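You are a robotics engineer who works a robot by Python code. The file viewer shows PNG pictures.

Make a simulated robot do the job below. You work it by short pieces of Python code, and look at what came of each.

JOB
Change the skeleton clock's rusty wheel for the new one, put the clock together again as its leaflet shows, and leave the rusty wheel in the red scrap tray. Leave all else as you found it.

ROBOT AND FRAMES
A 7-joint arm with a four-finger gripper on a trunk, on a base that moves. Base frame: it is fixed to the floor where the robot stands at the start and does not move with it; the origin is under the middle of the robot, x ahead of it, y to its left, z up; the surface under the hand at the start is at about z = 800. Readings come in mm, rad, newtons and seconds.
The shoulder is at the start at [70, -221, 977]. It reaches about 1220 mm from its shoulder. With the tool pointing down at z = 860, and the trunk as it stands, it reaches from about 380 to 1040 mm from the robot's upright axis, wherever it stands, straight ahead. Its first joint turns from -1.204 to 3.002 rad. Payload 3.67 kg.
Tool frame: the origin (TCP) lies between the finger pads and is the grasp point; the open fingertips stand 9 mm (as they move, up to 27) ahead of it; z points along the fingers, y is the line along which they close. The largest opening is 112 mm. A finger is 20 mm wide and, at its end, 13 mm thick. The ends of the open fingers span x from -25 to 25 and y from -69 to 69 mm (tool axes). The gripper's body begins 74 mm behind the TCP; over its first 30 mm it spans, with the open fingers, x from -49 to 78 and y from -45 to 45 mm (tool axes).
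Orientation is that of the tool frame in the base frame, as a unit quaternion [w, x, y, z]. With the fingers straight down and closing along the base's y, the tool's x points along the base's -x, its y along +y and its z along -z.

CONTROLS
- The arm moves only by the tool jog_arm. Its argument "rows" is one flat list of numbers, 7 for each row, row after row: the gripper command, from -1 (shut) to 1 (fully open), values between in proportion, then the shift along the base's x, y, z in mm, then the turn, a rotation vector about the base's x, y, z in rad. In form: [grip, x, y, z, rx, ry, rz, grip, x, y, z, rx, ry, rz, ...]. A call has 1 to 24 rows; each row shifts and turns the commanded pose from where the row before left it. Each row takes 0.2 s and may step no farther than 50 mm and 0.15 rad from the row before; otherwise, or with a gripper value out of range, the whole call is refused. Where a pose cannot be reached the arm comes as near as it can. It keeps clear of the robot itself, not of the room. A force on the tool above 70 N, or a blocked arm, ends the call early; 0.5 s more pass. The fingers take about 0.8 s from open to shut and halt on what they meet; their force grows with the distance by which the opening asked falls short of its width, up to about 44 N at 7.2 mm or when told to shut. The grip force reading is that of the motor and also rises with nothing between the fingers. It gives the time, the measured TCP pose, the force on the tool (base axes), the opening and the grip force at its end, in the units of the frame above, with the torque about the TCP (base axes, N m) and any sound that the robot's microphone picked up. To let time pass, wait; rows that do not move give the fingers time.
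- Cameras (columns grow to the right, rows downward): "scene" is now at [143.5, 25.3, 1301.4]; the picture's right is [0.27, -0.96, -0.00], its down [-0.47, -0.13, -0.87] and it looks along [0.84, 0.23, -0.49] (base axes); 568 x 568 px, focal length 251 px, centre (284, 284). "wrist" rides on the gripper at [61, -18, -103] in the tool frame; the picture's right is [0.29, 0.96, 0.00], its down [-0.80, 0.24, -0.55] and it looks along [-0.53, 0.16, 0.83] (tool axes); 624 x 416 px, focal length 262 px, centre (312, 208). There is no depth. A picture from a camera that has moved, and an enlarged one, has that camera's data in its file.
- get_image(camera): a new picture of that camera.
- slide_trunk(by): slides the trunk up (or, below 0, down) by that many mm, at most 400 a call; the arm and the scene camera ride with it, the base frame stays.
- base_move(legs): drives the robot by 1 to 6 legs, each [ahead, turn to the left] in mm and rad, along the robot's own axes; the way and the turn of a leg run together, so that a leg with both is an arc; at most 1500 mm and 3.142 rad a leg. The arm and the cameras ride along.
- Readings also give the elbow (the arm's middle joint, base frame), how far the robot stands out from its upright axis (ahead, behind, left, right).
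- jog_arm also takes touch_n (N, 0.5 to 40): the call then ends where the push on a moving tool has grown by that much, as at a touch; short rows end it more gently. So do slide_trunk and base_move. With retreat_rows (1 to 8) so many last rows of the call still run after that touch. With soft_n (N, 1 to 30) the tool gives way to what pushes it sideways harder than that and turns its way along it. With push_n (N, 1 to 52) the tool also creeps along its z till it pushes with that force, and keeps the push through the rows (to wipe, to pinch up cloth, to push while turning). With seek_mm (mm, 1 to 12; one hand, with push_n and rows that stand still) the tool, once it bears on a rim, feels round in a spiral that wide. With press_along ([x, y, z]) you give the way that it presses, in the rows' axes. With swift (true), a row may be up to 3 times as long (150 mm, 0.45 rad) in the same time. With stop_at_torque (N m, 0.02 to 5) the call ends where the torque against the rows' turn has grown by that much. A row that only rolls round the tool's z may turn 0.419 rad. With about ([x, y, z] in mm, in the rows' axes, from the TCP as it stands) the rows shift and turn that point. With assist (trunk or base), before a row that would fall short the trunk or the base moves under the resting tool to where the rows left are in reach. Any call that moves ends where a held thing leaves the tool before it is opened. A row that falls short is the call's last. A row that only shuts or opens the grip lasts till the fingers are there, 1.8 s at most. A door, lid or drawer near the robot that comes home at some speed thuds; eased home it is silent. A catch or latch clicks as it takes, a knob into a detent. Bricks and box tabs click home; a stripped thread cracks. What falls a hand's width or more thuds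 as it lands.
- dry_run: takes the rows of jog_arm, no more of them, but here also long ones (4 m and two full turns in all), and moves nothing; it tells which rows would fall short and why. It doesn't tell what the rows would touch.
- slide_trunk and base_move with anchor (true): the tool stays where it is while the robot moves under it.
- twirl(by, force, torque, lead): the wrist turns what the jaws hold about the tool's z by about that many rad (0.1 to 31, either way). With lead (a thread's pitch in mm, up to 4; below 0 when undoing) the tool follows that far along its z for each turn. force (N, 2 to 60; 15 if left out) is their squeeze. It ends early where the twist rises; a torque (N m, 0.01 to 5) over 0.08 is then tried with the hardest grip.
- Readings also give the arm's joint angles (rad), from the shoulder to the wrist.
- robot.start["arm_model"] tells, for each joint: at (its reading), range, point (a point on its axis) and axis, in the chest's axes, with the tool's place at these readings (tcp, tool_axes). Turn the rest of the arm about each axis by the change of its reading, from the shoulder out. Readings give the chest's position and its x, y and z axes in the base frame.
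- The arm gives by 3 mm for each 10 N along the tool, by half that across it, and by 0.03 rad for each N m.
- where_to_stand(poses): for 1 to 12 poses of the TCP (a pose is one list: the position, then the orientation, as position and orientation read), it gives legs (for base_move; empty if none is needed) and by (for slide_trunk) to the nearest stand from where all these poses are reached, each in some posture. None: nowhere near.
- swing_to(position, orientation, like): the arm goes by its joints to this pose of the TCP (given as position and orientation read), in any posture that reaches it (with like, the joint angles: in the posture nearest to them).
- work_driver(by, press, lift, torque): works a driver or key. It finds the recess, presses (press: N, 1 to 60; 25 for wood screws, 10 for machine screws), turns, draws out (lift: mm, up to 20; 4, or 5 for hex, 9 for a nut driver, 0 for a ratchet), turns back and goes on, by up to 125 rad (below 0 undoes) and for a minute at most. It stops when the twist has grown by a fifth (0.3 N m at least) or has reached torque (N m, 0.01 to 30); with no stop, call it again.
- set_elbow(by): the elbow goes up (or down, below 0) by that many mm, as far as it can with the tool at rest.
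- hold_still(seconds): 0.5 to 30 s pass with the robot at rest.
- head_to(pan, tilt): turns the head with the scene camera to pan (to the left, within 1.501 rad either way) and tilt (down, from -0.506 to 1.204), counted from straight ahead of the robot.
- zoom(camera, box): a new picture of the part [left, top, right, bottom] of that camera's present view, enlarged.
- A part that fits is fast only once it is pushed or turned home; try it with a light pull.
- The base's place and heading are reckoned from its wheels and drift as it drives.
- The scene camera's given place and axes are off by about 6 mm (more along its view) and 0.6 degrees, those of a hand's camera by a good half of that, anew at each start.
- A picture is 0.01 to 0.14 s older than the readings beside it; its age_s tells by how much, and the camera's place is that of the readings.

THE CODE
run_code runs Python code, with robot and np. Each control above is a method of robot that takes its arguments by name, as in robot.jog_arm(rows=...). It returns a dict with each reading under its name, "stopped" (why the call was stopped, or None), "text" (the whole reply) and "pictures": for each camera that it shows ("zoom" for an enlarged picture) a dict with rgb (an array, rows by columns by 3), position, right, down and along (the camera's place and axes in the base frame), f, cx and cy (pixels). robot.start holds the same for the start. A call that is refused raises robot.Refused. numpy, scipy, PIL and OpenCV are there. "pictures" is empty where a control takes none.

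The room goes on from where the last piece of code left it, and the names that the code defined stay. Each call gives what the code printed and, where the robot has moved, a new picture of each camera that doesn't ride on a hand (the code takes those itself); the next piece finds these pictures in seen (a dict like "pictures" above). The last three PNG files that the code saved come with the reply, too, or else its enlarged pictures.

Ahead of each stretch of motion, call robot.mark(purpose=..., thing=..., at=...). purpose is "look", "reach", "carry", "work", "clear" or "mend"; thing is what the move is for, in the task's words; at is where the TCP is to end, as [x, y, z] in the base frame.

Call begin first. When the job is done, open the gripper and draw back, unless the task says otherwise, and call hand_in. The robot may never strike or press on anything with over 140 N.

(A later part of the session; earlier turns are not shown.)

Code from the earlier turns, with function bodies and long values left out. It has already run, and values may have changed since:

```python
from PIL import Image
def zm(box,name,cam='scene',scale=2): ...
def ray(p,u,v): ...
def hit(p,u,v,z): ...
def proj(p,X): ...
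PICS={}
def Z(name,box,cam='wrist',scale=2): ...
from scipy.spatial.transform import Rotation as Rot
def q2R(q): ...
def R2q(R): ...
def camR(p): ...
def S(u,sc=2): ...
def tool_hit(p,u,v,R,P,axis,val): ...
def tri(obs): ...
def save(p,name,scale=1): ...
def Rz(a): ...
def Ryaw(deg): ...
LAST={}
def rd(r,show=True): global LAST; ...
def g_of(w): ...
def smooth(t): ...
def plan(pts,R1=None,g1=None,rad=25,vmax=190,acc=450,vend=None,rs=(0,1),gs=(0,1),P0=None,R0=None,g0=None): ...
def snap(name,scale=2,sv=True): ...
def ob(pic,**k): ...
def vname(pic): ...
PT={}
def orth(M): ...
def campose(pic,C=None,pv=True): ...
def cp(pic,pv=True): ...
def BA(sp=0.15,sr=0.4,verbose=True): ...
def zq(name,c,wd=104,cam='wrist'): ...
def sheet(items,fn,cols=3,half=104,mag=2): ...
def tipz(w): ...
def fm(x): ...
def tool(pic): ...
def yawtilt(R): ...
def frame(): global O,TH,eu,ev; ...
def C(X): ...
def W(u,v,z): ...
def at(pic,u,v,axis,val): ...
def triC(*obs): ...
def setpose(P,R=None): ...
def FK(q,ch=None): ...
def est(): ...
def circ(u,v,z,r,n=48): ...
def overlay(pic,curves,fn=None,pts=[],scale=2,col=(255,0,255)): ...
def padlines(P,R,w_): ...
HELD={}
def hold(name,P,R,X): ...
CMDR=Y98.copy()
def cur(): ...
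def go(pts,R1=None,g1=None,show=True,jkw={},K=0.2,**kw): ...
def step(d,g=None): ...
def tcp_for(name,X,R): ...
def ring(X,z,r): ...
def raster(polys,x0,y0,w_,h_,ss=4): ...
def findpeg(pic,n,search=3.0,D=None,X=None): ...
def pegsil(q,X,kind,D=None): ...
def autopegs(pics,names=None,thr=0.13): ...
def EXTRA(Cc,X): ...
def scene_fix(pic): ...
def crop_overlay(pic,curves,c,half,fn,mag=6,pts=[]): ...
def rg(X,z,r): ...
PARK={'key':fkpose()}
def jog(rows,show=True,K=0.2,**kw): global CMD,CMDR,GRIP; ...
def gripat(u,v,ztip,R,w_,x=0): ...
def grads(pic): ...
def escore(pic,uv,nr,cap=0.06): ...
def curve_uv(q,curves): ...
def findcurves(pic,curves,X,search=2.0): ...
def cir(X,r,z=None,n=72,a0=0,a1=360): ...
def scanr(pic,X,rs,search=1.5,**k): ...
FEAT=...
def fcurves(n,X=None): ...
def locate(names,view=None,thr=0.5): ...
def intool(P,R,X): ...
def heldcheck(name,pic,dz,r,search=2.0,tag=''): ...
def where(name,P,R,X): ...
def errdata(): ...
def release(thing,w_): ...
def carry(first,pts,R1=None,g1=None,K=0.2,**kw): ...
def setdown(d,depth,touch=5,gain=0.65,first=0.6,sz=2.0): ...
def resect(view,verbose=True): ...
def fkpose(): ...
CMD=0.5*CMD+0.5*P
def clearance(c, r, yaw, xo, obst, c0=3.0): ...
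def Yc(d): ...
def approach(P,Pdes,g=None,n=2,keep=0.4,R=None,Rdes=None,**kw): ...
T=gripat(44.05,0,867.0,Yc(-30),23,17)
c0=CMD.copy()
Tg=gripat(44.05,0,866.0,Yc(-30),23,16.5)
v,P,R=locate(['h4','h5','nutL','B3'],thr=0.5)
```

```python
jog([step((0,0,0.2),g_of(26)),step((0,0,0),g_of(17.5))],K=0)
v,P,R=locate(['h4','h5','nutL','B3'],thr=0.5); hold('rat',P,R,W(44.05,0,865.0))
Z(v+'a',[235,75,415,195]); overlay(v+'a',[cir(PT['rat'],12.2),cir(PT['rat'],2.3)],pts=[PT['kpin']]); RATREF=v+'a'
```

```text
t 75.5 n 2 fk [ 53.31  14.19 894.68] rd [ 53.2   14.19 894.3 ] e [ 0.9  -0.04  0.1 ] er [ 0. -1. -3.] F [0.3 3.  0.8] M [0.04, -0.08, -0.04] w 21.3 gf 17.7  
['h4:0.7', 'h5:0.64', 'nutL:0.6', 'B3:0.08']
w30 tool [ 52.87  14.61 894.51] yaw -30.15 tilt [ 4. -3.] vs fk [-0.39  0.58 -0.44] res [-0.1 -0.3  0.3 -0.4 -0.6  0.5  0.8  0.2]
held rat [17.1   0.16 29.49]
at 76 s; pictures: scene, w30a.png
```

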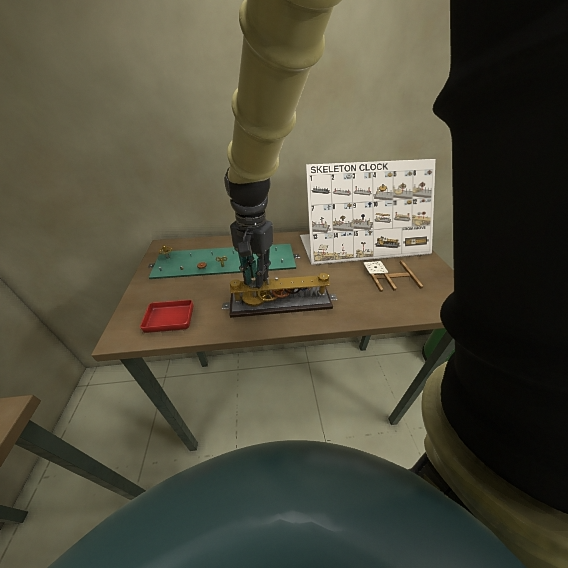

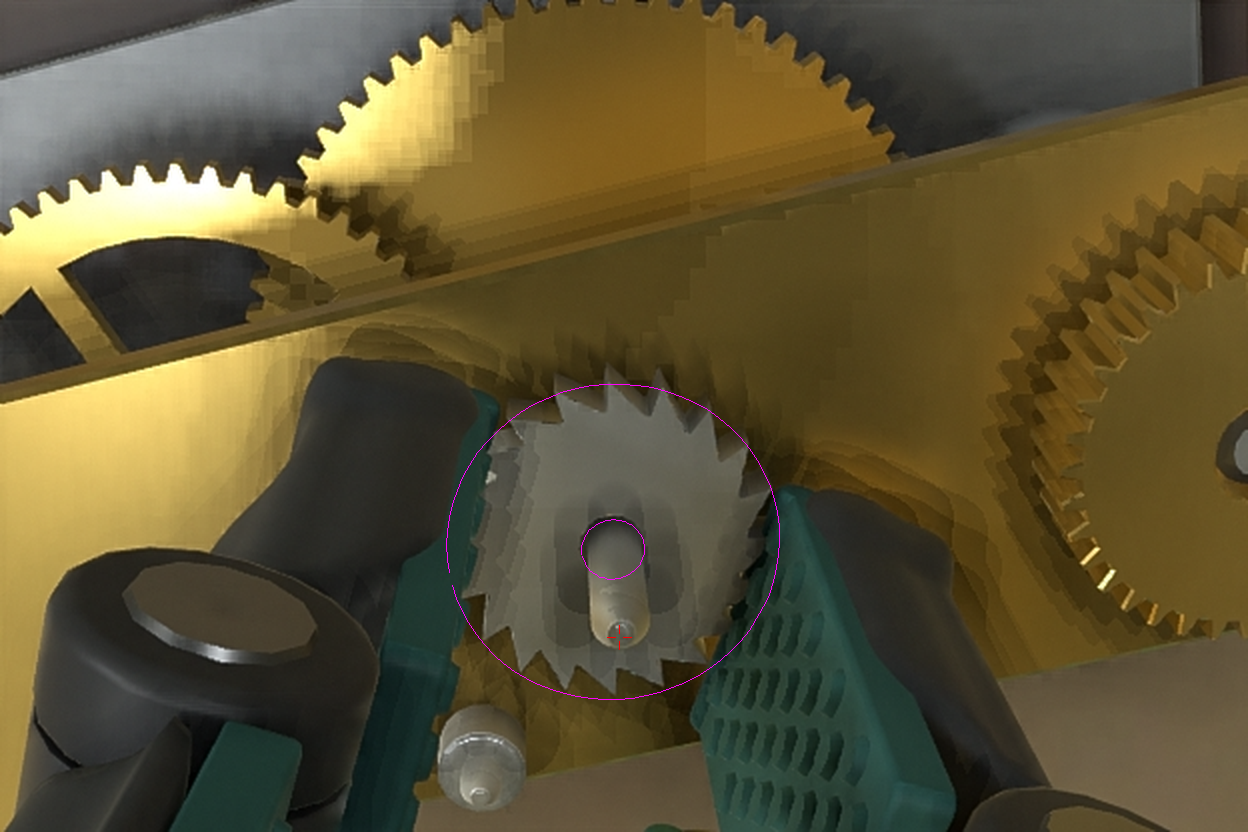

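```python
HELD['rat']['t']=np.array([17.4,0.16,29.4])
T=tcp_for('rat',[*PT['F2'][:2],821],Yc(-30))
robot.mark(purpose='carry',thing='grey ratchet wheel',at=list(map(float,T-[0,0,7.5])))
GRIP=g_of(16); c0=CMD.copy()
carry([1.5,3,5,6,6],[c0+[0,0,42],[T[0],T[1],c0[2]+30],T],Yc(-30),rad=[9,40],vend=200)
v,P,R=locate(['F1','B2','B3']); Z(v+'a',[235,75,415,195]); t=heldcheck('rat',v+'a',4.3,2.4); d=where('rat',P,R,PT['F2'])
X=P+R@HELD['rat']['t']; overlay(v+'a',[cir(X+[0,0,4.3],12.2),cir(X+[0,0,4.3],2.4)])
```

```text
t 80.2 n 21 fk [-171.6   184.07  851.11] rd [-171.81  183.99  850.4 ] e [-0.6  -1.11  0.71] er [ 4. -1. -3.] F [ 0.1 -0.1 -0.5] M [0.05, 0.0, -0.04] w 21.3 gf 25.4  
['F1:0.01', 'B2 NO 0.14', 'B3 NO None']
w31 tool [-172.31  183.93  851.62] yaw -30.21 tilt [ 3. -2.] vs fk [-0.76 -0.06 -0.09] res [ 0.3 -0.2]
rat in tool [17.36  0.04 29.4 ] was [17.4   0.16 29.4 ] score 0.48 
rat at [-181.29  169.04  822.22] to go [ 1.45  1.16 -4.95]
at 80 s; pictures: scene, w31a.png
```

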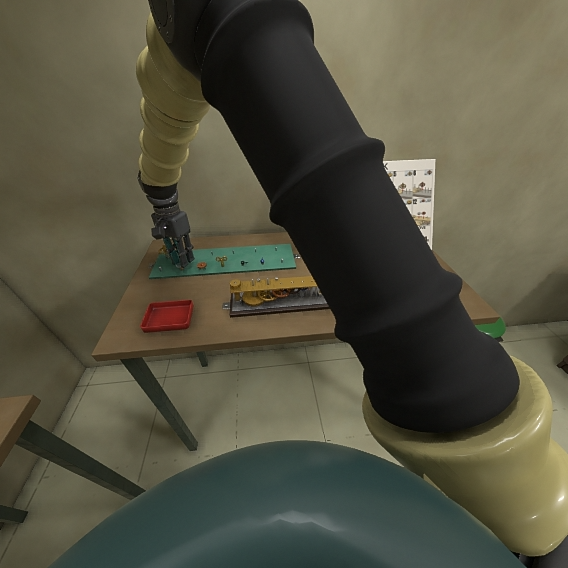

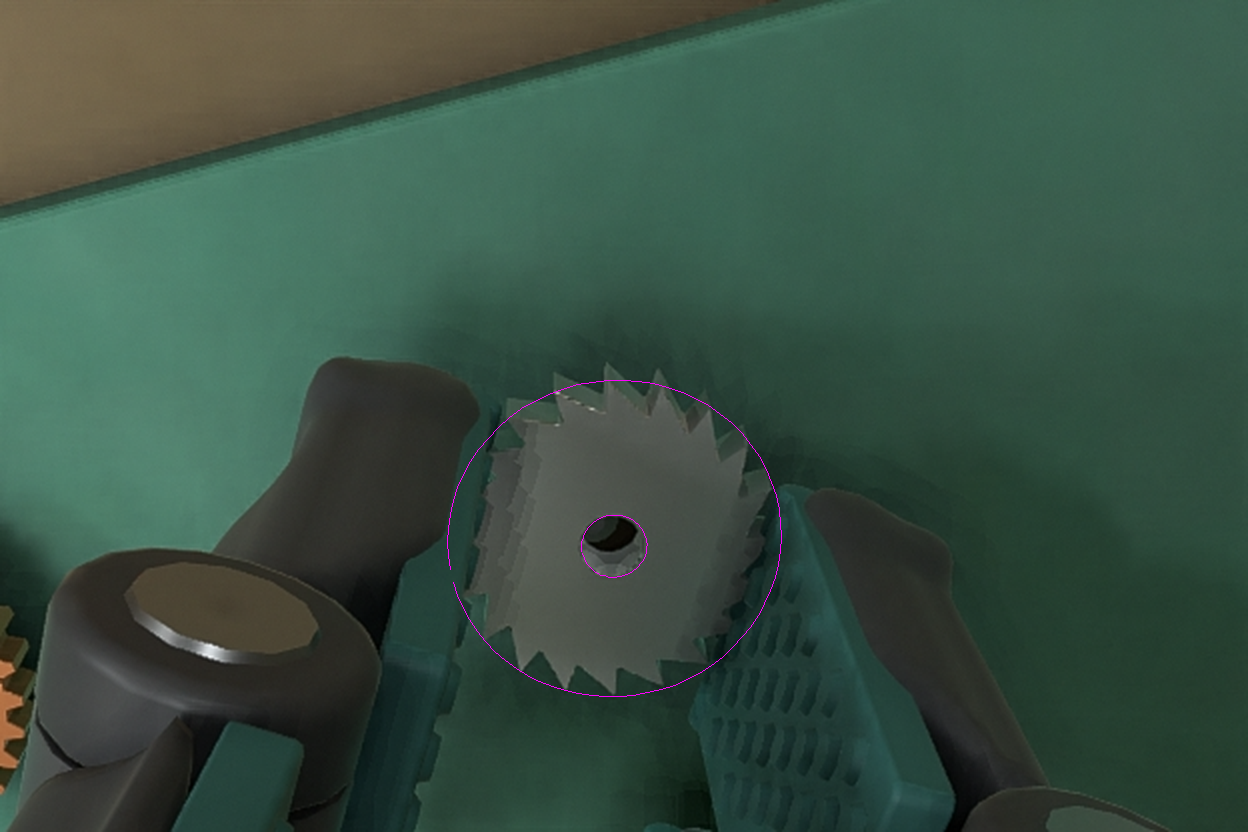

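```python
HELD['rat']['t']=np.array([17.38,0.08,29.4])
jog([step((d[0]*0.8,d[1]*0.8,-1.5)),step((0,0,-1.5))],K=0)
v,P,R=locate(['F1','B2']); d=where('rat',P,R,PT['F2'])
if np.hypot(d[0],d[1])<1.1:
    setdown(d,8.5,touch=4,gain=0.6)
    v,P,R=locate(['F1','B2']); d=where('rat',P,R,PT['F2'])
Z(v+'a',[235,75,415,195],scale=1); zq('tmp',(182,265),40,'scene'); save(PICS['tmp'],'o.png')
```

```text
t 80.8 n 2 fk [-170.4   185.01  848.71] rd [-170.67  185.54  848.1 ] e [-0.44 -0.88  1.17] er [ 2. -1. -4.] F [-0.4  0.4 -0.7] M [0.01, 0.01, -0.02] w 21.3 gf 25.8  
['F1:0.01', 'B2 NO 0.24']
w32 tool [-171.24  184.47  848.37] yaw -30.27 tilt [ 2. -2.] vs fk [-0.96  0.15 -0.84] res [ 0.1 -0.3]
rat at [-180.11  169.56  818.95] to go [ 0.27  0.63 -1.68]
t 82.4 n 5 fk [-170.67  185.59  843.81] rd [-170.97  185.58  842.7 ] e [-0.87 -0.68  0.  ] er [ 3. -0. -3.] F [-0.5 -1.   0.7] M [0.0, 0.05, 0.01] w 21.3 gf 25.7 stopped in row 5 (touch) 
['F1:0.01', 'B2 NO 0.29']
w33 tool [-170.87  185.31  843.97] yaw -30.22 tilt [ 3. -1.] vs fk [-0.33 -0.13 -0.83] res [ 0.  -0.1]
rat at [-179.76  170.37  814.58] to go [-0.08 -0.18  2.69]
at 82 s; pictures: scene, w33a.png, o.png
```

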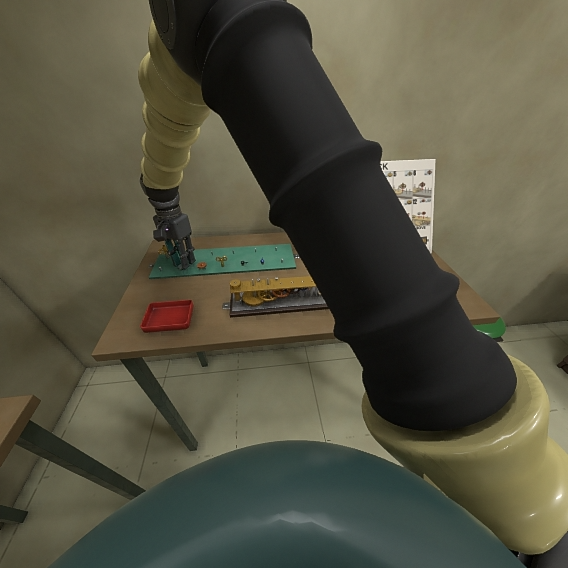

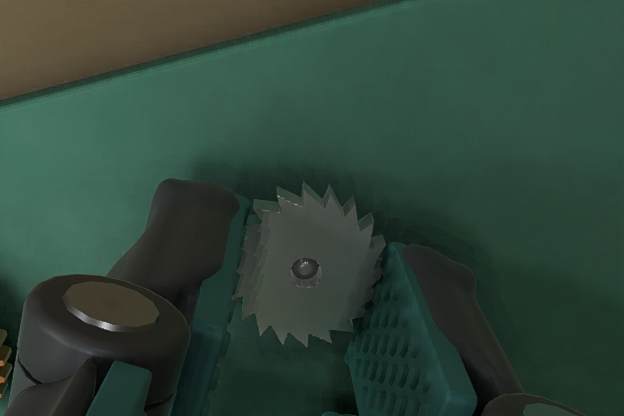

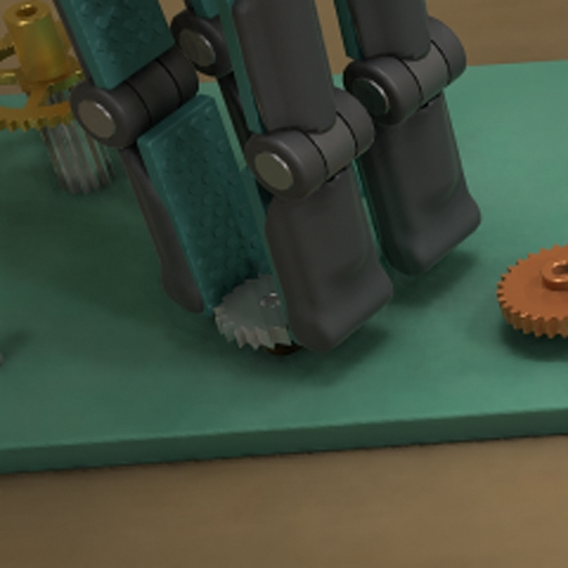

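```python
PARK['rat']=(P.copy(),R.copy())
release('grey ratchet wheel',29)
T=gripat(0,-0.05,870.0,Yc(-30),25,0); c0=CMD.copy()
robot.mark(purpose='reach',thing='left knurled nut',at=list(map(float,T)))
go([[c0[0],c0[1],935],[T[0],T[1],945],T+[0,0,1]],Yc(-30),g_of(36),rad=[30,18],gs=(0.2,0.7),vend=200)
v,P,R=locate(['h4','h5','nutL','B3','B2','F1'],thr=0.5); print('nut top in tool',intool(P,R,PT['nutL']))
Z(v+'a',[205,85,475,265]); overlay(v+'a',[cir(PT['nutL'],13.7)]+padlines(P,R,LAST['grip_width']),pts=[PT['cpin'],PT['kpin']])
```

```text
t 83.0 n 1 fk [-170.59  185.73  843.66] rd [-170.82  185.86  842.4 ] e [-0.79 -0.54 -0.15] er [ 3. -0. -3.] F [-0.2 -0.2 -0.1] M [0.0, 0.01, 0.01] w 28.8 gf 0.1  
t 86.7 n 17 fk [ -0.61  -1.34 896.48] rd [ -0.78  -1.   895.9 ] e [-0.61 -1.29 -1.51] er [-4.  4. -2.] F [0.1 0.4 1.1] M [0.0, 0.03, -0.03] w 36.7 gf 0.1  
['h4:0.66', 'h5:0.66', 'nutL:0.68', 'B3 NO None', 'B2:0.06', 'F1:0.08']
w34 tool [ -0.64  -1.61 896.51] yaw -30.18 tilt [-1.  4.] vs fk [-0.04  0.24 -0.43] res [-0.  -0.   0.2 -0.2 -0.7  0.  -0.3 -0.8  0.5  0.8]
nut top in tool [-1.68  0.26 18.78]
at 87 s; pictures: scene, w34a.png
```

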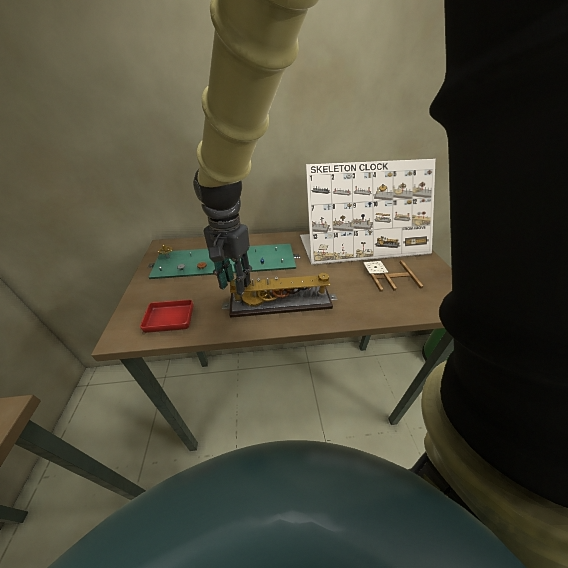

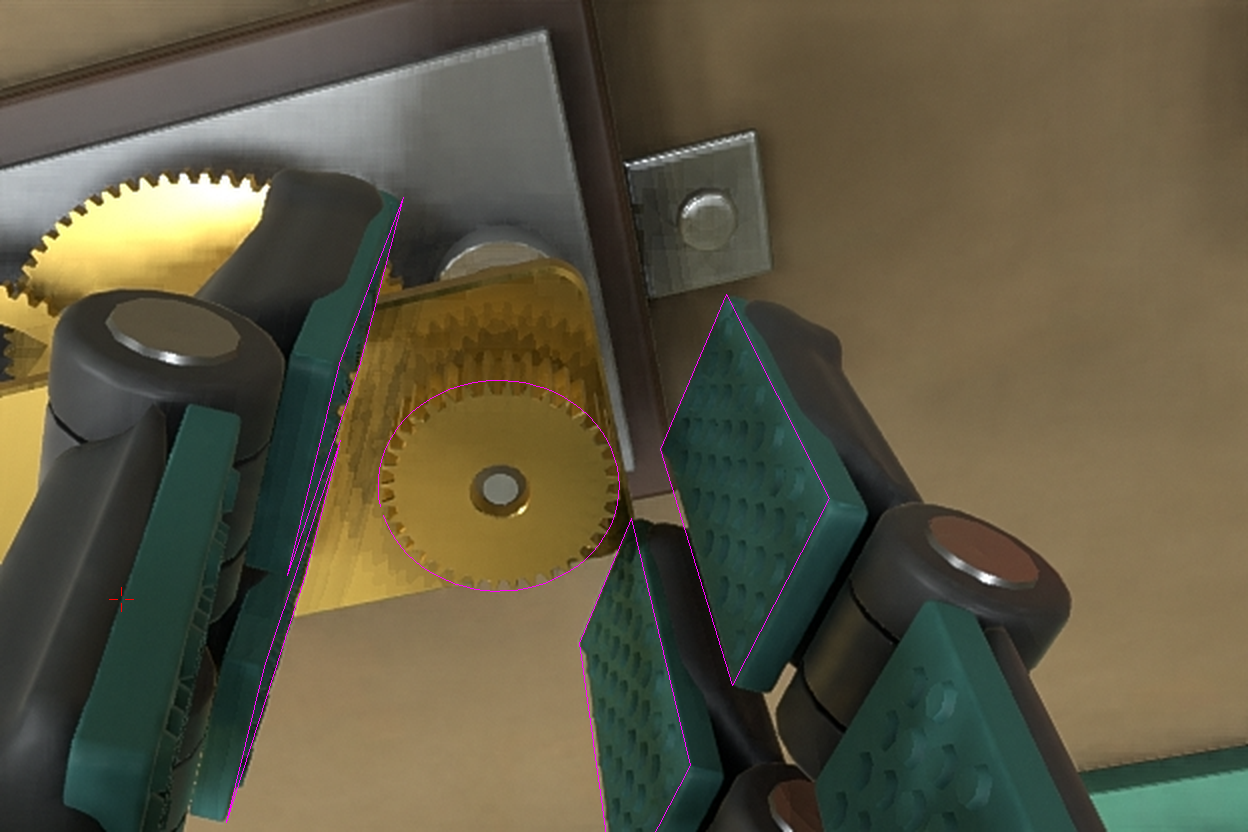

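```python
zq(v+'tab',proj(cp(v),W(-31,0,802)))
Tg=gripat(0,-0.05,869.7,Yc(-30),25,0); d=Tg-0.4*(P-CMD)-CMD
jog([[g_of(30),*d,0,0,0],step((0,0,0),g_of(18.5))],K=0)
v,P,R=locate(['h4','h5','nutL','B2','F1'],thr=0.5); hold('nutL',P,R,PT['nutL'])
robot.mark(purpose='work',thing='left knurled nut',at=list(map(float,CMD+[0,0,8])))
jog([step((0,0,z)) for z in (1,1.5,1.5,2,2)],K=0,touch_n=14)
v,P,R=locate(['h4','h5','B2','F1'],thr=0.5); Z(v+'a',[235,115,415,235],scale=1); heldcheck('nutL',v+'a',0,3.4); zq('tmp',(238,280),40,'scene'); save(PICS['tmp'],'o.png')
```

```text
t 87.8 n 2 fk [  0.31  -0.32 896.47] rd [  0.65  -0.2  895.6 ] e [ 0.11 -0.79 -0.69] er [-3.  3. -1.] F [-0.5 -1.7  0.5] M [0.01, -0.02, -0.02] w 23.6 gf 25.6  
['h4:0.67', 'h5:0.65', 'nutL:0.67', 'B2:0.06', 'F1:0.09']
w35 tool [ -0.48  -0.43 896.38] yaw -30.14 tilt [-1.  4.] vs fk [-0.3   0.16 -0.85] res [-0.1 -0.   0.2 -0.2 -0.1  0.  -0.1 -0.8  0.4  0.8]
held nutL [-0.6  -0.21 18.66]
t 89.3 n 5 fk [ -0.12  -0.2  896.44] rd [  0.65  -0.2  895.7 ] e [-0.32 -0.68  0.  ] er [ 0.  5. -3.] F [-4.  -1.   0.1] M [0.02, 0.08, -0.03] w 23.6 gf 25.1 stopped in row 5 (touch) 
['h4:0.67', 'h5:0.65', 'B2:0.06', 'F1:0.09']
w36 tool [ -0.61  -0.41 896.51] yaw -30.15 tilt [0. 6.] vs fk [ 0.43 -0.05 -0.55] res [-0.4  0.1  0.3 -0.  -0.2 -0.6  0.4  0.4]
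nutL in tool [-0.58 -0.19 18.66] was [-0.6  -0.21 18.66] score 0.74
at 89 s; pictures: scene, w36a.png, o.png
```

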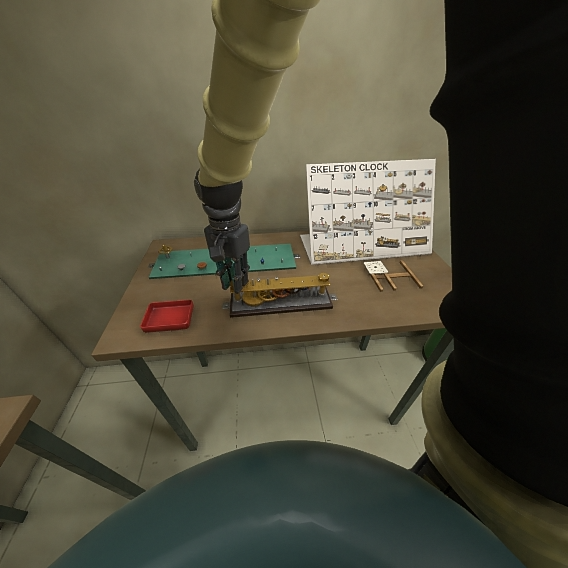

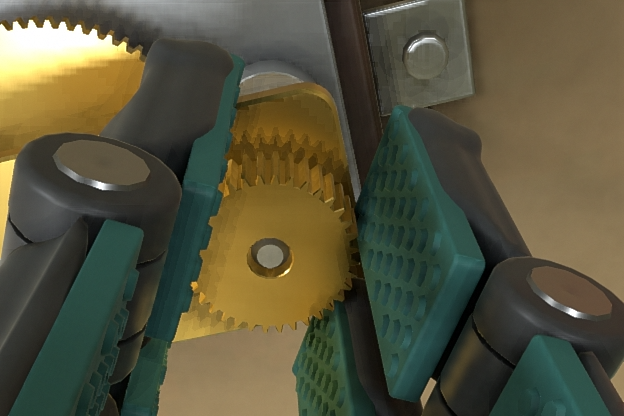

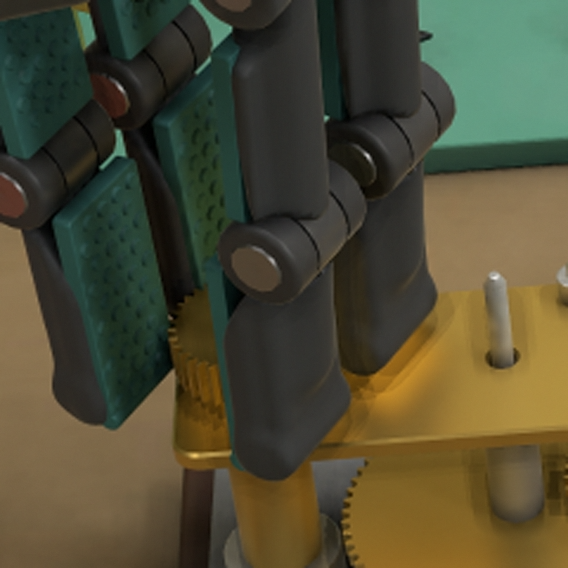

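```python
print(LAST['joint angles'],LAST.get("joints allow a turn about the tool's z of"))
robot.mark(purpose='work',thing='left knurled nut',at=list(map(float,CMD+[0,0,2])))
r=robot.twirl(by=-6.3,force=20,torque=0.6,lead=-1.5); rd(r,False); print(r['text'])
v,P,R=locate(['h4','h5','B2','F1'],thr=0.5); Z(v+'a',[235,115,415,235],scale=1); zq('tmp',(238,280),40,'scene'); save(PICS['tmp'],'o.png')
```

```text
[2.812, -0.077, 0.22, 2.084, 0.005, -0.724, 1.018] [0.698, -5.061]
time_s: 110.6
position: [653.2, 168.2, 895.8]
orientation: [0.001, 0.985, -0.173, 0.002]
wrist_force: [-0.1, 0.2, 0.7]
mean force: [-0.3, 0.3, 0.15]
moment: [-0.01, -0.02, 0.0]
grip_width: 35.3
grip_force: 0.0
joint angles: [2.571, 0.438, 0.66, 2.086, -0.836, -0.984, -1.395]
elbow: [556.6, -232.4, 1365.5]
trunk travel left (down, up): [-425.0, 415.0]
robot x, y, heading: [62.8, 13.9, 0.414]
stands out: [686.0, 280.0, 300.0, 514.0]
chest position: [60.0, 12.7, 976.6]
chest axes: [[0.9161, 0.401, -0.0002], [-0.401, 0.9161, 0.0003], [0.0003, -0.0002, 1.0]]
head pan, tilt: [-0.379, 0.721]
fingers rolled: -6.301
strokes: 3
['h4:0.88', 'h5:0.89']
w37 tool [  0.39   0.34 896.76] yaw 151.52 tilt [-3. -4.] vs fk [ 0.8   0.27 -1.01] res [ 0.1 -0.2 -0.1  0. ]
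at 111 s; pictures: scene, w37a.png, o.png
```

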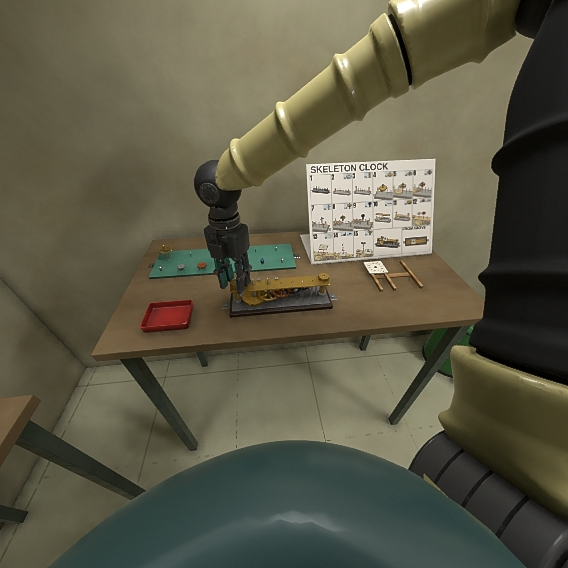

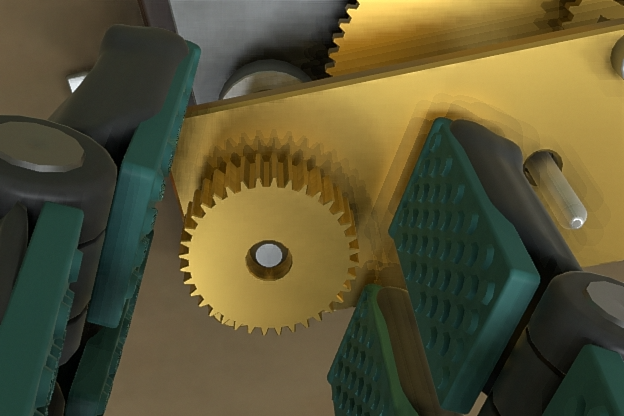

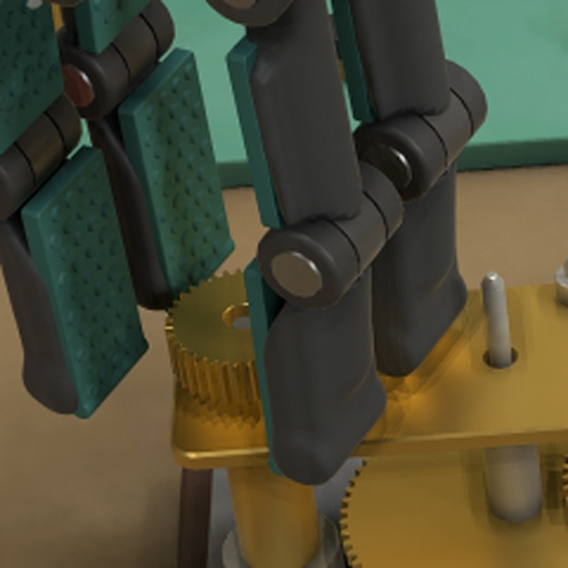

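```python
def nutheight(v,name,zs=np.arange(876.5,886,0.25)):
    X=PT[name].copy(); pic=v+'nut'; zq(pic,proj(cp(v),X+[0,0,2]),wd=104); best=[]
    for z in zs:
        Y=np.r_[X[:2],z]; a=findcurves(pic,[cir(Y,3.4)],Y,0.35); best.append((round(a[1],2),float(z),a[2]))
    print(sorted(best,key=lambda a:-a[0])[:4]); return pic
pic=nutheight(v,'nutL'); overlay(pic,[cir(PT['nutL'],3.4),cir(PT['nutL'],13.7)])
zq('s37a',(238,282),24,'scene'); zq('s37b',(323,278),24,'scene')
im=Image.new('RGB',(1136,568)); im.paste(Image.fromarray(PICS['s37a']['rgb'].astype(np.uint8)),(0,0)); im.paste(Image.fromarray(PICS['s37b']['rgb'].astype(np.uint8)),(568,0)); im.save('o.png')
```

```text
[(0.72, 879.5, array([ 0.1 , -0.37])), (0.72, 879.75, array([ 0.1, -0.5])), (0.71, 879.0, array([ 0.1 , -0.12])), (0.71, 879.25, array([ 0.1 , -0.25]))]
at 111 s; pictures: w37nut.png, o.png
```

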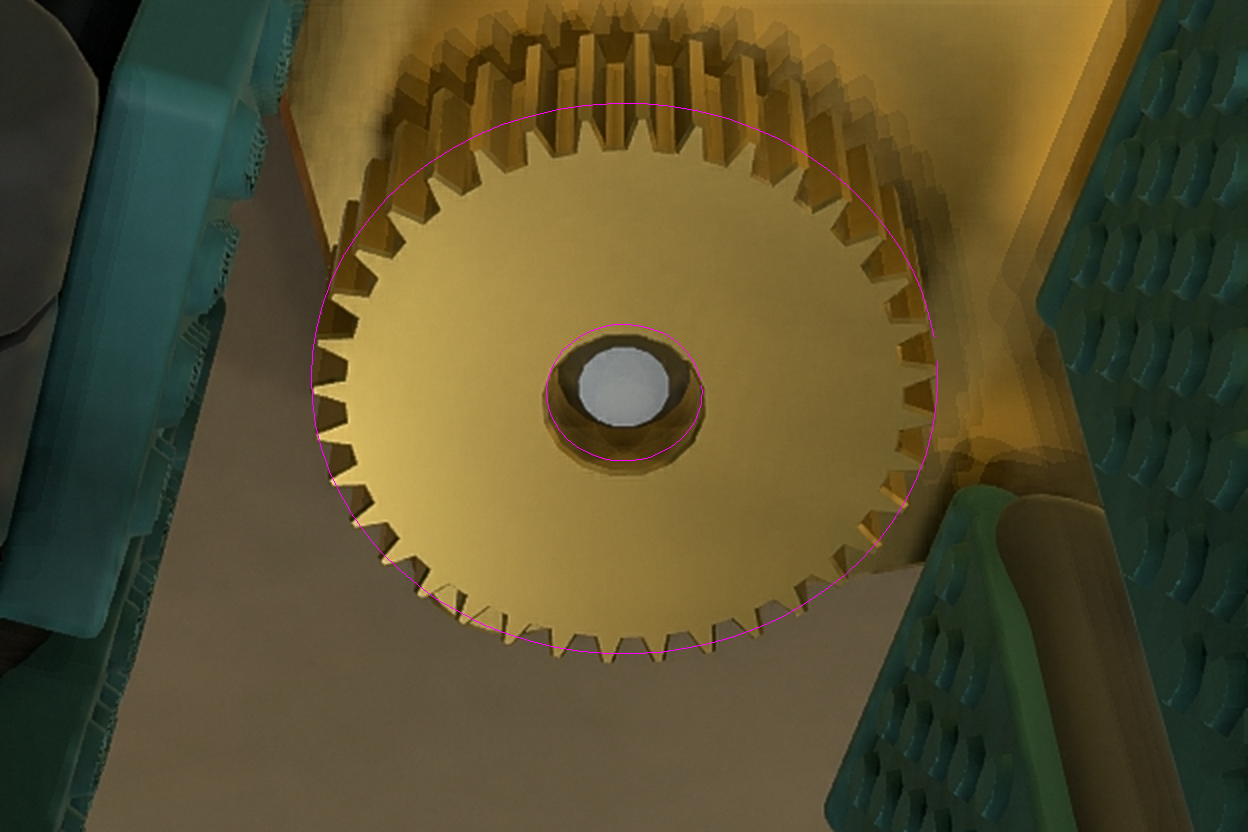

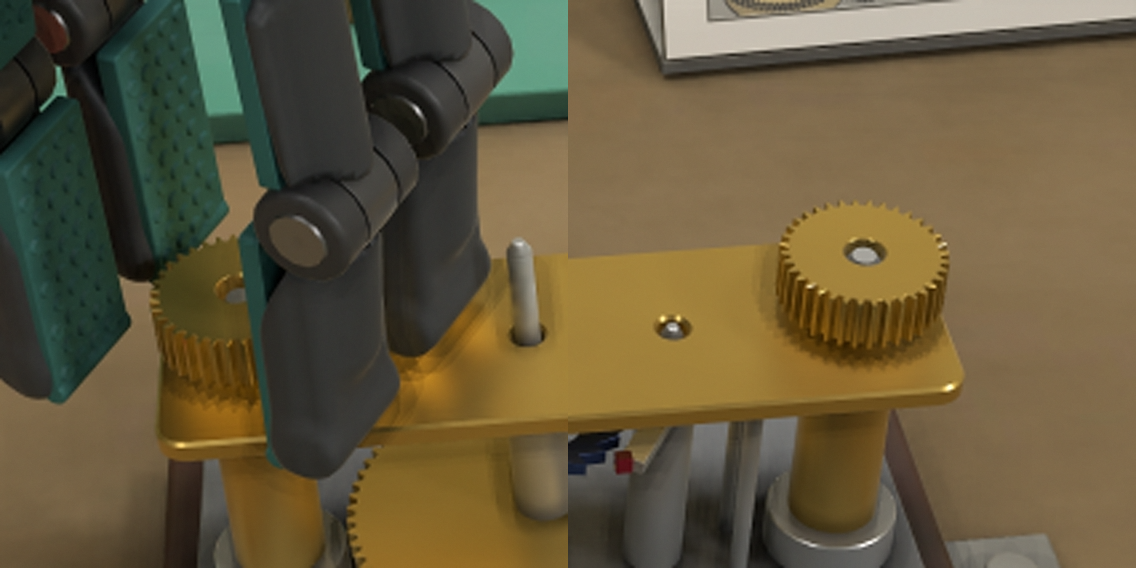

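```python
robot.mark(purpose='work',thing='left knurled nut',at=list(map(float,P+[0,0,5])))
r=robot.twirl(by=-31,force=20,torque=0.6,lead=-1.0); rd(r,False); print(r['text'])
v,P,R=locate(['h4','h5','B2','F1','B3'],thr=0.5); Z(v+'a',[235,115,415,235],scale=2); zq('tmp',(238,280),40,'scene'); save(PICS['tmp'],'o.png')
```

```text
time_s: 175.2
position: [651.0, 168.6, 900.0]
orientation: [0.001, 0.813, 0.583, 0.012]
wrist_force: [-0.2, -0.4, 0.0]
mean force: [0.22, -0.54, 0.01]
moment: [0.0, 0.0, 0.01]
grip_width: 35.3
grip_force: 0.1
joint angles: [2.463, 0.557, 0.82, 2.098, -0.991, -1.1, -2.857]
elbow: [594.1, -271.0, 1317.3]
trunk travel left (down, up): [-425.0, 415.0]
robot x, y, heading: [62.8, 13.9, 0.414]
stands out: [660.0, 280.0, 300.0, 568.0]
chest position: [60.0, 12.7, 976.6]
chest axes: [[0.9161, 0.4011, -0.0002], [-0.4011, 0.9161, 0.0004], [0.0003, -0.0003, 1.0]]
head pan, tilt: [-0.379, 0.721]
fingers rolled: -17.279
strokes: 7
['h4:0.73', 'h5:0.75']
w38 tool [ -1.    -1.02 899.86] yaw -117.29 tilt [ 12. -19.] vs fk [ 0.08  0.58 -0.89] res [ 0.1  0.2 -0.  -0.5]
at 175 s; pictures: scene, w38a.png, o.png
```

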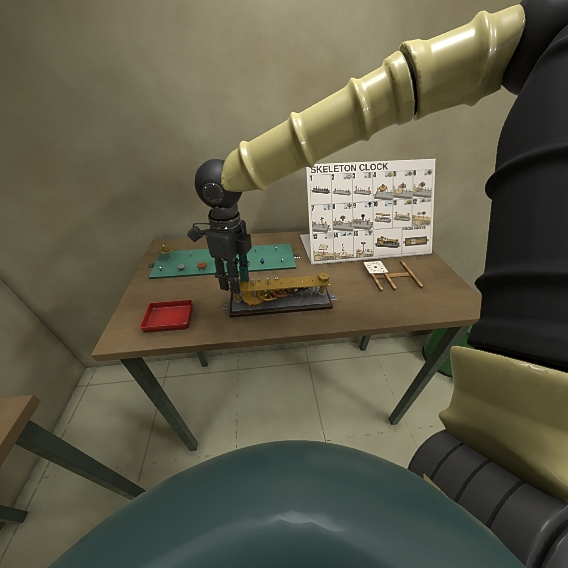

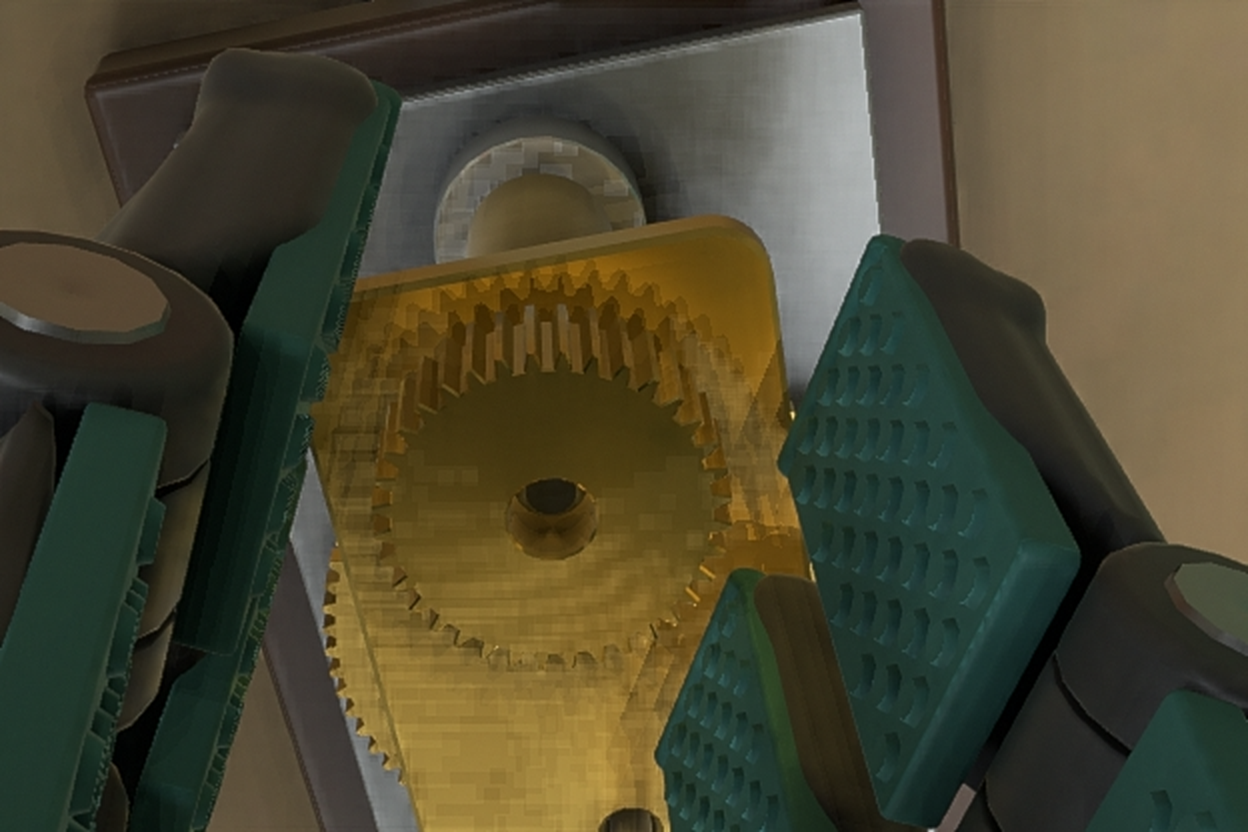

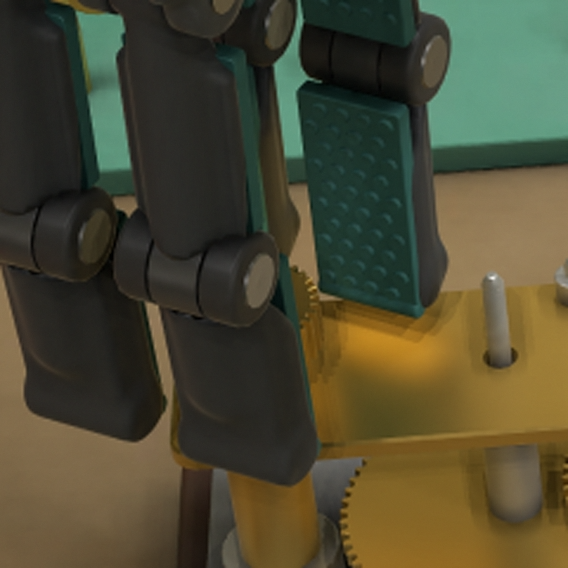

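```python
def nutheight(v,name):
    X=PT[name].copy(); pic=v+'nut'; zq(pic,proj(cp(v),X+[0,0,3]),wd=104); best=[]
    for z in np.arange(876.5,890,0.1):
        Y=np.r_[X[:2],z]; q=cp(pic); uv,nr=curve_uv(q,[cir(Y,3.45)]); g=np.arange(-2,2.1,1); D=np.stack(np.meshgrid(g,g),-1).reshape(-1,1,2); sc=escore(pic,uv[None]+D,nr[None])-0.01*np.linalg.norm(D[:,0],axis=1); best.append((round(float(sc.max()),2),round(float(z),1)))
    b=sorted(best,key=lambda a:-a[0]); print('nut top',b[:3]); return b[0][1]
zt=nutheight(v,'nutL'); Image.new('RGB',(8,8)).save('none.png')
print(LAST.get("joints allow a turn about the tool's z of"))
```

```text
nut top [(0.5, 880.8), (0.49, 880.6), (0.49, 880.9)]
None
at 175 s; pictures: none.png
```

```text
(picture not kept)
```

```python
def rollback(P,R,Pdes,yaw_to,yaw_from):
    """open fingers: set the tool upright and centred, then roll to yaw_to (degrees, clock frame, unwrapped)"""
    global CMD,CMDR
    CMD=P.copy(); CMDR=R.copy(); a=np.radians(yaw_to-yaw_from); a0=np.sign(a)*min(0.12,abs(a))
    rv=Rot.from_matrix(Yc(yaw_from+np.degrees(a0))@R.T).as_rotvec(); rows=[[GRIP,*(Pdes-P),*rv]]
    rem=a-a0; n=int(np.ceil(abs(rem)/0.33))+1; wgt=np.r_[np.ones(n-1),0.5] if n>1 else np.ones(1); wgt[0]=0.8; wgt/=wgt.sum()
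    rows+=[[GRIP,0,0,0,0,0,rem*k] for k in wgt]
    return jog(rows,K=0)
GRIP=g_of(35.3)
rollback(P,R,W(0,-0.05,900.2),30,242.7)
v,P,R=locate(['h4','h5','B2','F1','B3'],thr=0.5); zt=nutheight(v,'nutL'); print(LAST['joint angles'],LAST.get("joints allow a turn about the tool's z of")); Z(v+'a',[235,115,415,235],scale=1)
```

```text
t 178.3 n 13 fk [  0.8    0.75 899.28] rd [  0.72   0.9  898.6 ] e [ 0.8   0.8  -0.92] er [ 4. -0. -5.] F [-0.4  0.3  0.2] M [0.0, 0.0, -0.02] w 35.3 gf 0.1  
['B2 NO None', 'F1 NO None', 'B3 NO None']
w39 tool [  0.65   0.48 899.7 ] yaw 29.72 tilt [ 4. -1.] vs fk [-0.07  0.04 -0.14] res []
nut top [(0.51, 882.5), (0.51, 882.6), (0.51, 882.7)]
[2.827, -0.12, 0.188, 2.086, 0.086, -0.723, -0.105] [0.524, -4.014]
at 178 s; pictures: scene, w39a.png
```

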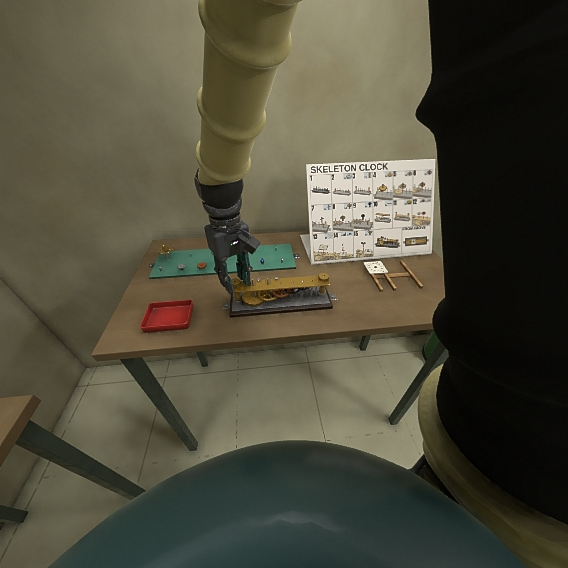

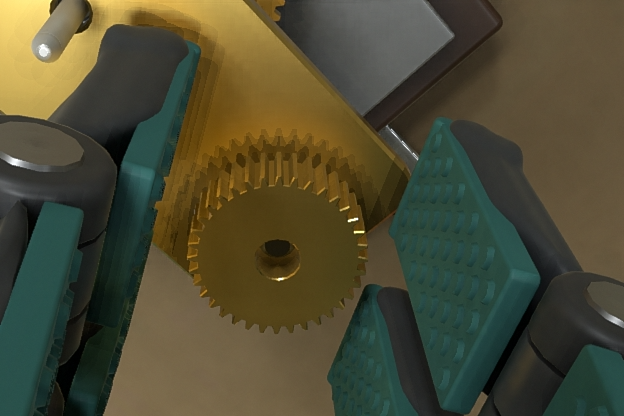

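```python
r=robot.twirl(by=-31,force=20,torque=0.6,lead=-1.0); rd(r,False); print({k:v for k,v in r.items() if k not in('pictures','text','chest axes','chest position','stands out','head pan, tilt','trunk travel left (down, up)','robot x, y, heading')})
v,P,R=locate(['h4','h5','B2','F1','B3'],thr=0.5); zt=nutheight(v,'nutL'); Z(v+'a',[235,115,415,235],scale=1); zq('tmp',(238,280),40,'scene'); save(PICS['tmp'],'o.png')
```

```text
{'stopped': 'it has come off its thread and is still held', 'time_s': 199.1, 'position': [652.4, 167.2, 904.5], 'orientation': [0.002, 0.827, 0.562, -0.001], 'wrist_force': [0.1, 1.1, -1.1], 'moment': [0.02, 0.01, 0.03], 'grip_width': 23.0, 'grip_force': 43.9, 'joint angles': [2.463, 0.553, 0.82, 2.079, -0.96, -1.126, -2.829], 'elbow': [596.0, -270.4, 1313.7], 'fingers rolled': -6.807, 'strokes': 3}
['h4 NO 0.17', 'h5 NO 0.18']
w40 tool [  0.22   0.14 905.04] yaw -120.35 tilt [-6.  2.] vs fk [-0.   -0.13 -0.34] res []
nut top [(0.45, 887.4), (0.45, 887.6), (0.45, 887.7)]
at 199 s; pictures: scene, w40a.png, o.png
```

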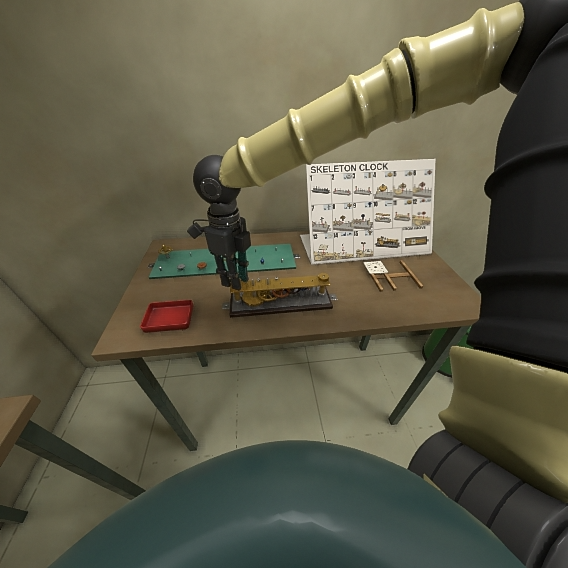

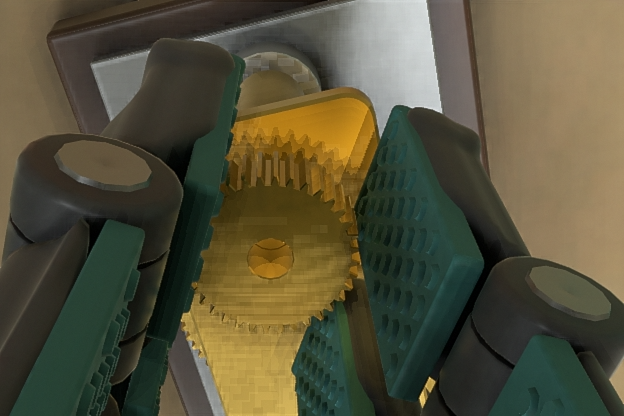

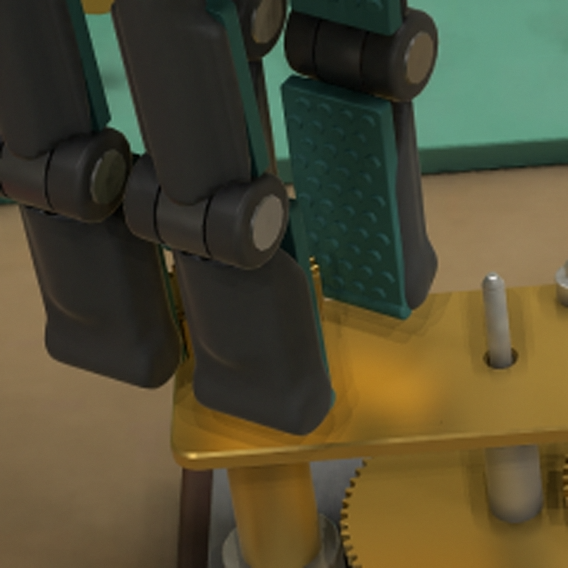

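```python
CMD=P.copy(); CMDR=R.copy(); GRIP=g_of(15)
HELD['nutL']=dict(t=np.array([-0.5,-0.15,18.6])); HELD['nutL']['t']=heldcheck('nutL',v+'a',0,3.4)
CURV={}
def lineC(a,b,n=40): return np.linspace(W(*a),W(*b),n)
for n,(su,sv) in dict(matFL=(1,1),matFR=(-1,1),matBR=(-1,-1)).items():
    c=C(PT[n]); CURV[n]=[lineC(c+[su*1.5,0,0],c+[su*18,0,0])-PT[n],lineC(c+[0,sv*1.5,0],c+[0,sv*18,0])-PT[n]]; FEAT[n]=[(9.9,0)]
def fcurves(n,X=None):
    X=PT[n] if X is None else X
    if n in CURV: return [c+X for c in CURV[n]]
    return [cir(X,r,X[2]+dz,n=72 if r<10 else 160) for r,dz in FEAT[n]]
T=tcp_for('nutL',[*PT['F1'][:2],820.3+13+6],Yc(150)); c0=CMD.copy()
robot.mark(purpose='carry',thing='left knurled nut',at=list(map(float,T-[0,0,20])))
carry([2,4,5],[c0+[0,0,30],[T[0],T[1],c0[2]+20],T],Yc(150),rad=[9,35],rs=(0.03,0.85),vend=200)
v,P,R=locate(['matFL']); d=where('nutL',P,R,PT['F1']); save(PICS[v],v+'.png',2); Z(v+'a',[235,115,415,235],scale=1); heldcheck('nutL',v+'a',0,3.4); zq('tmp',(162,265),40,'scene'); save(PICS['tmp'],'o.png')
```

```text
nutL in tool [-0.55 -0.1  18.6 ] was [-0.5  -0.15 18.6 ] score 0.44 
t 203.9 n 23 fk [-244.8   168.97  857.73] rd [-244.61  168.82  857.6 ] e [-2.17 -1.6  -0.17] er [-2. -1.  4.] F [ 0.4  1.1 -0.7] M [-0.03, -0.01, 0.01] w 23.0 gf 43.0  
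['matFL NO 0.19']
w41 tool [-244.74  169.01  858.22] yaw 150.21 tilt [-2. -0.] vs fk [0.39 0.05 0.48] res []
nutL at [-245.07  168.58  839.62] to go [  2.09   1.55 -18.41]
nutL in tool [-0.67  0.1  18.6 ] was [-0.55 -0.1  18.6 ] score 0.9
at 204 s; pictures: scene, w41.png, w41a.png, o.png
```

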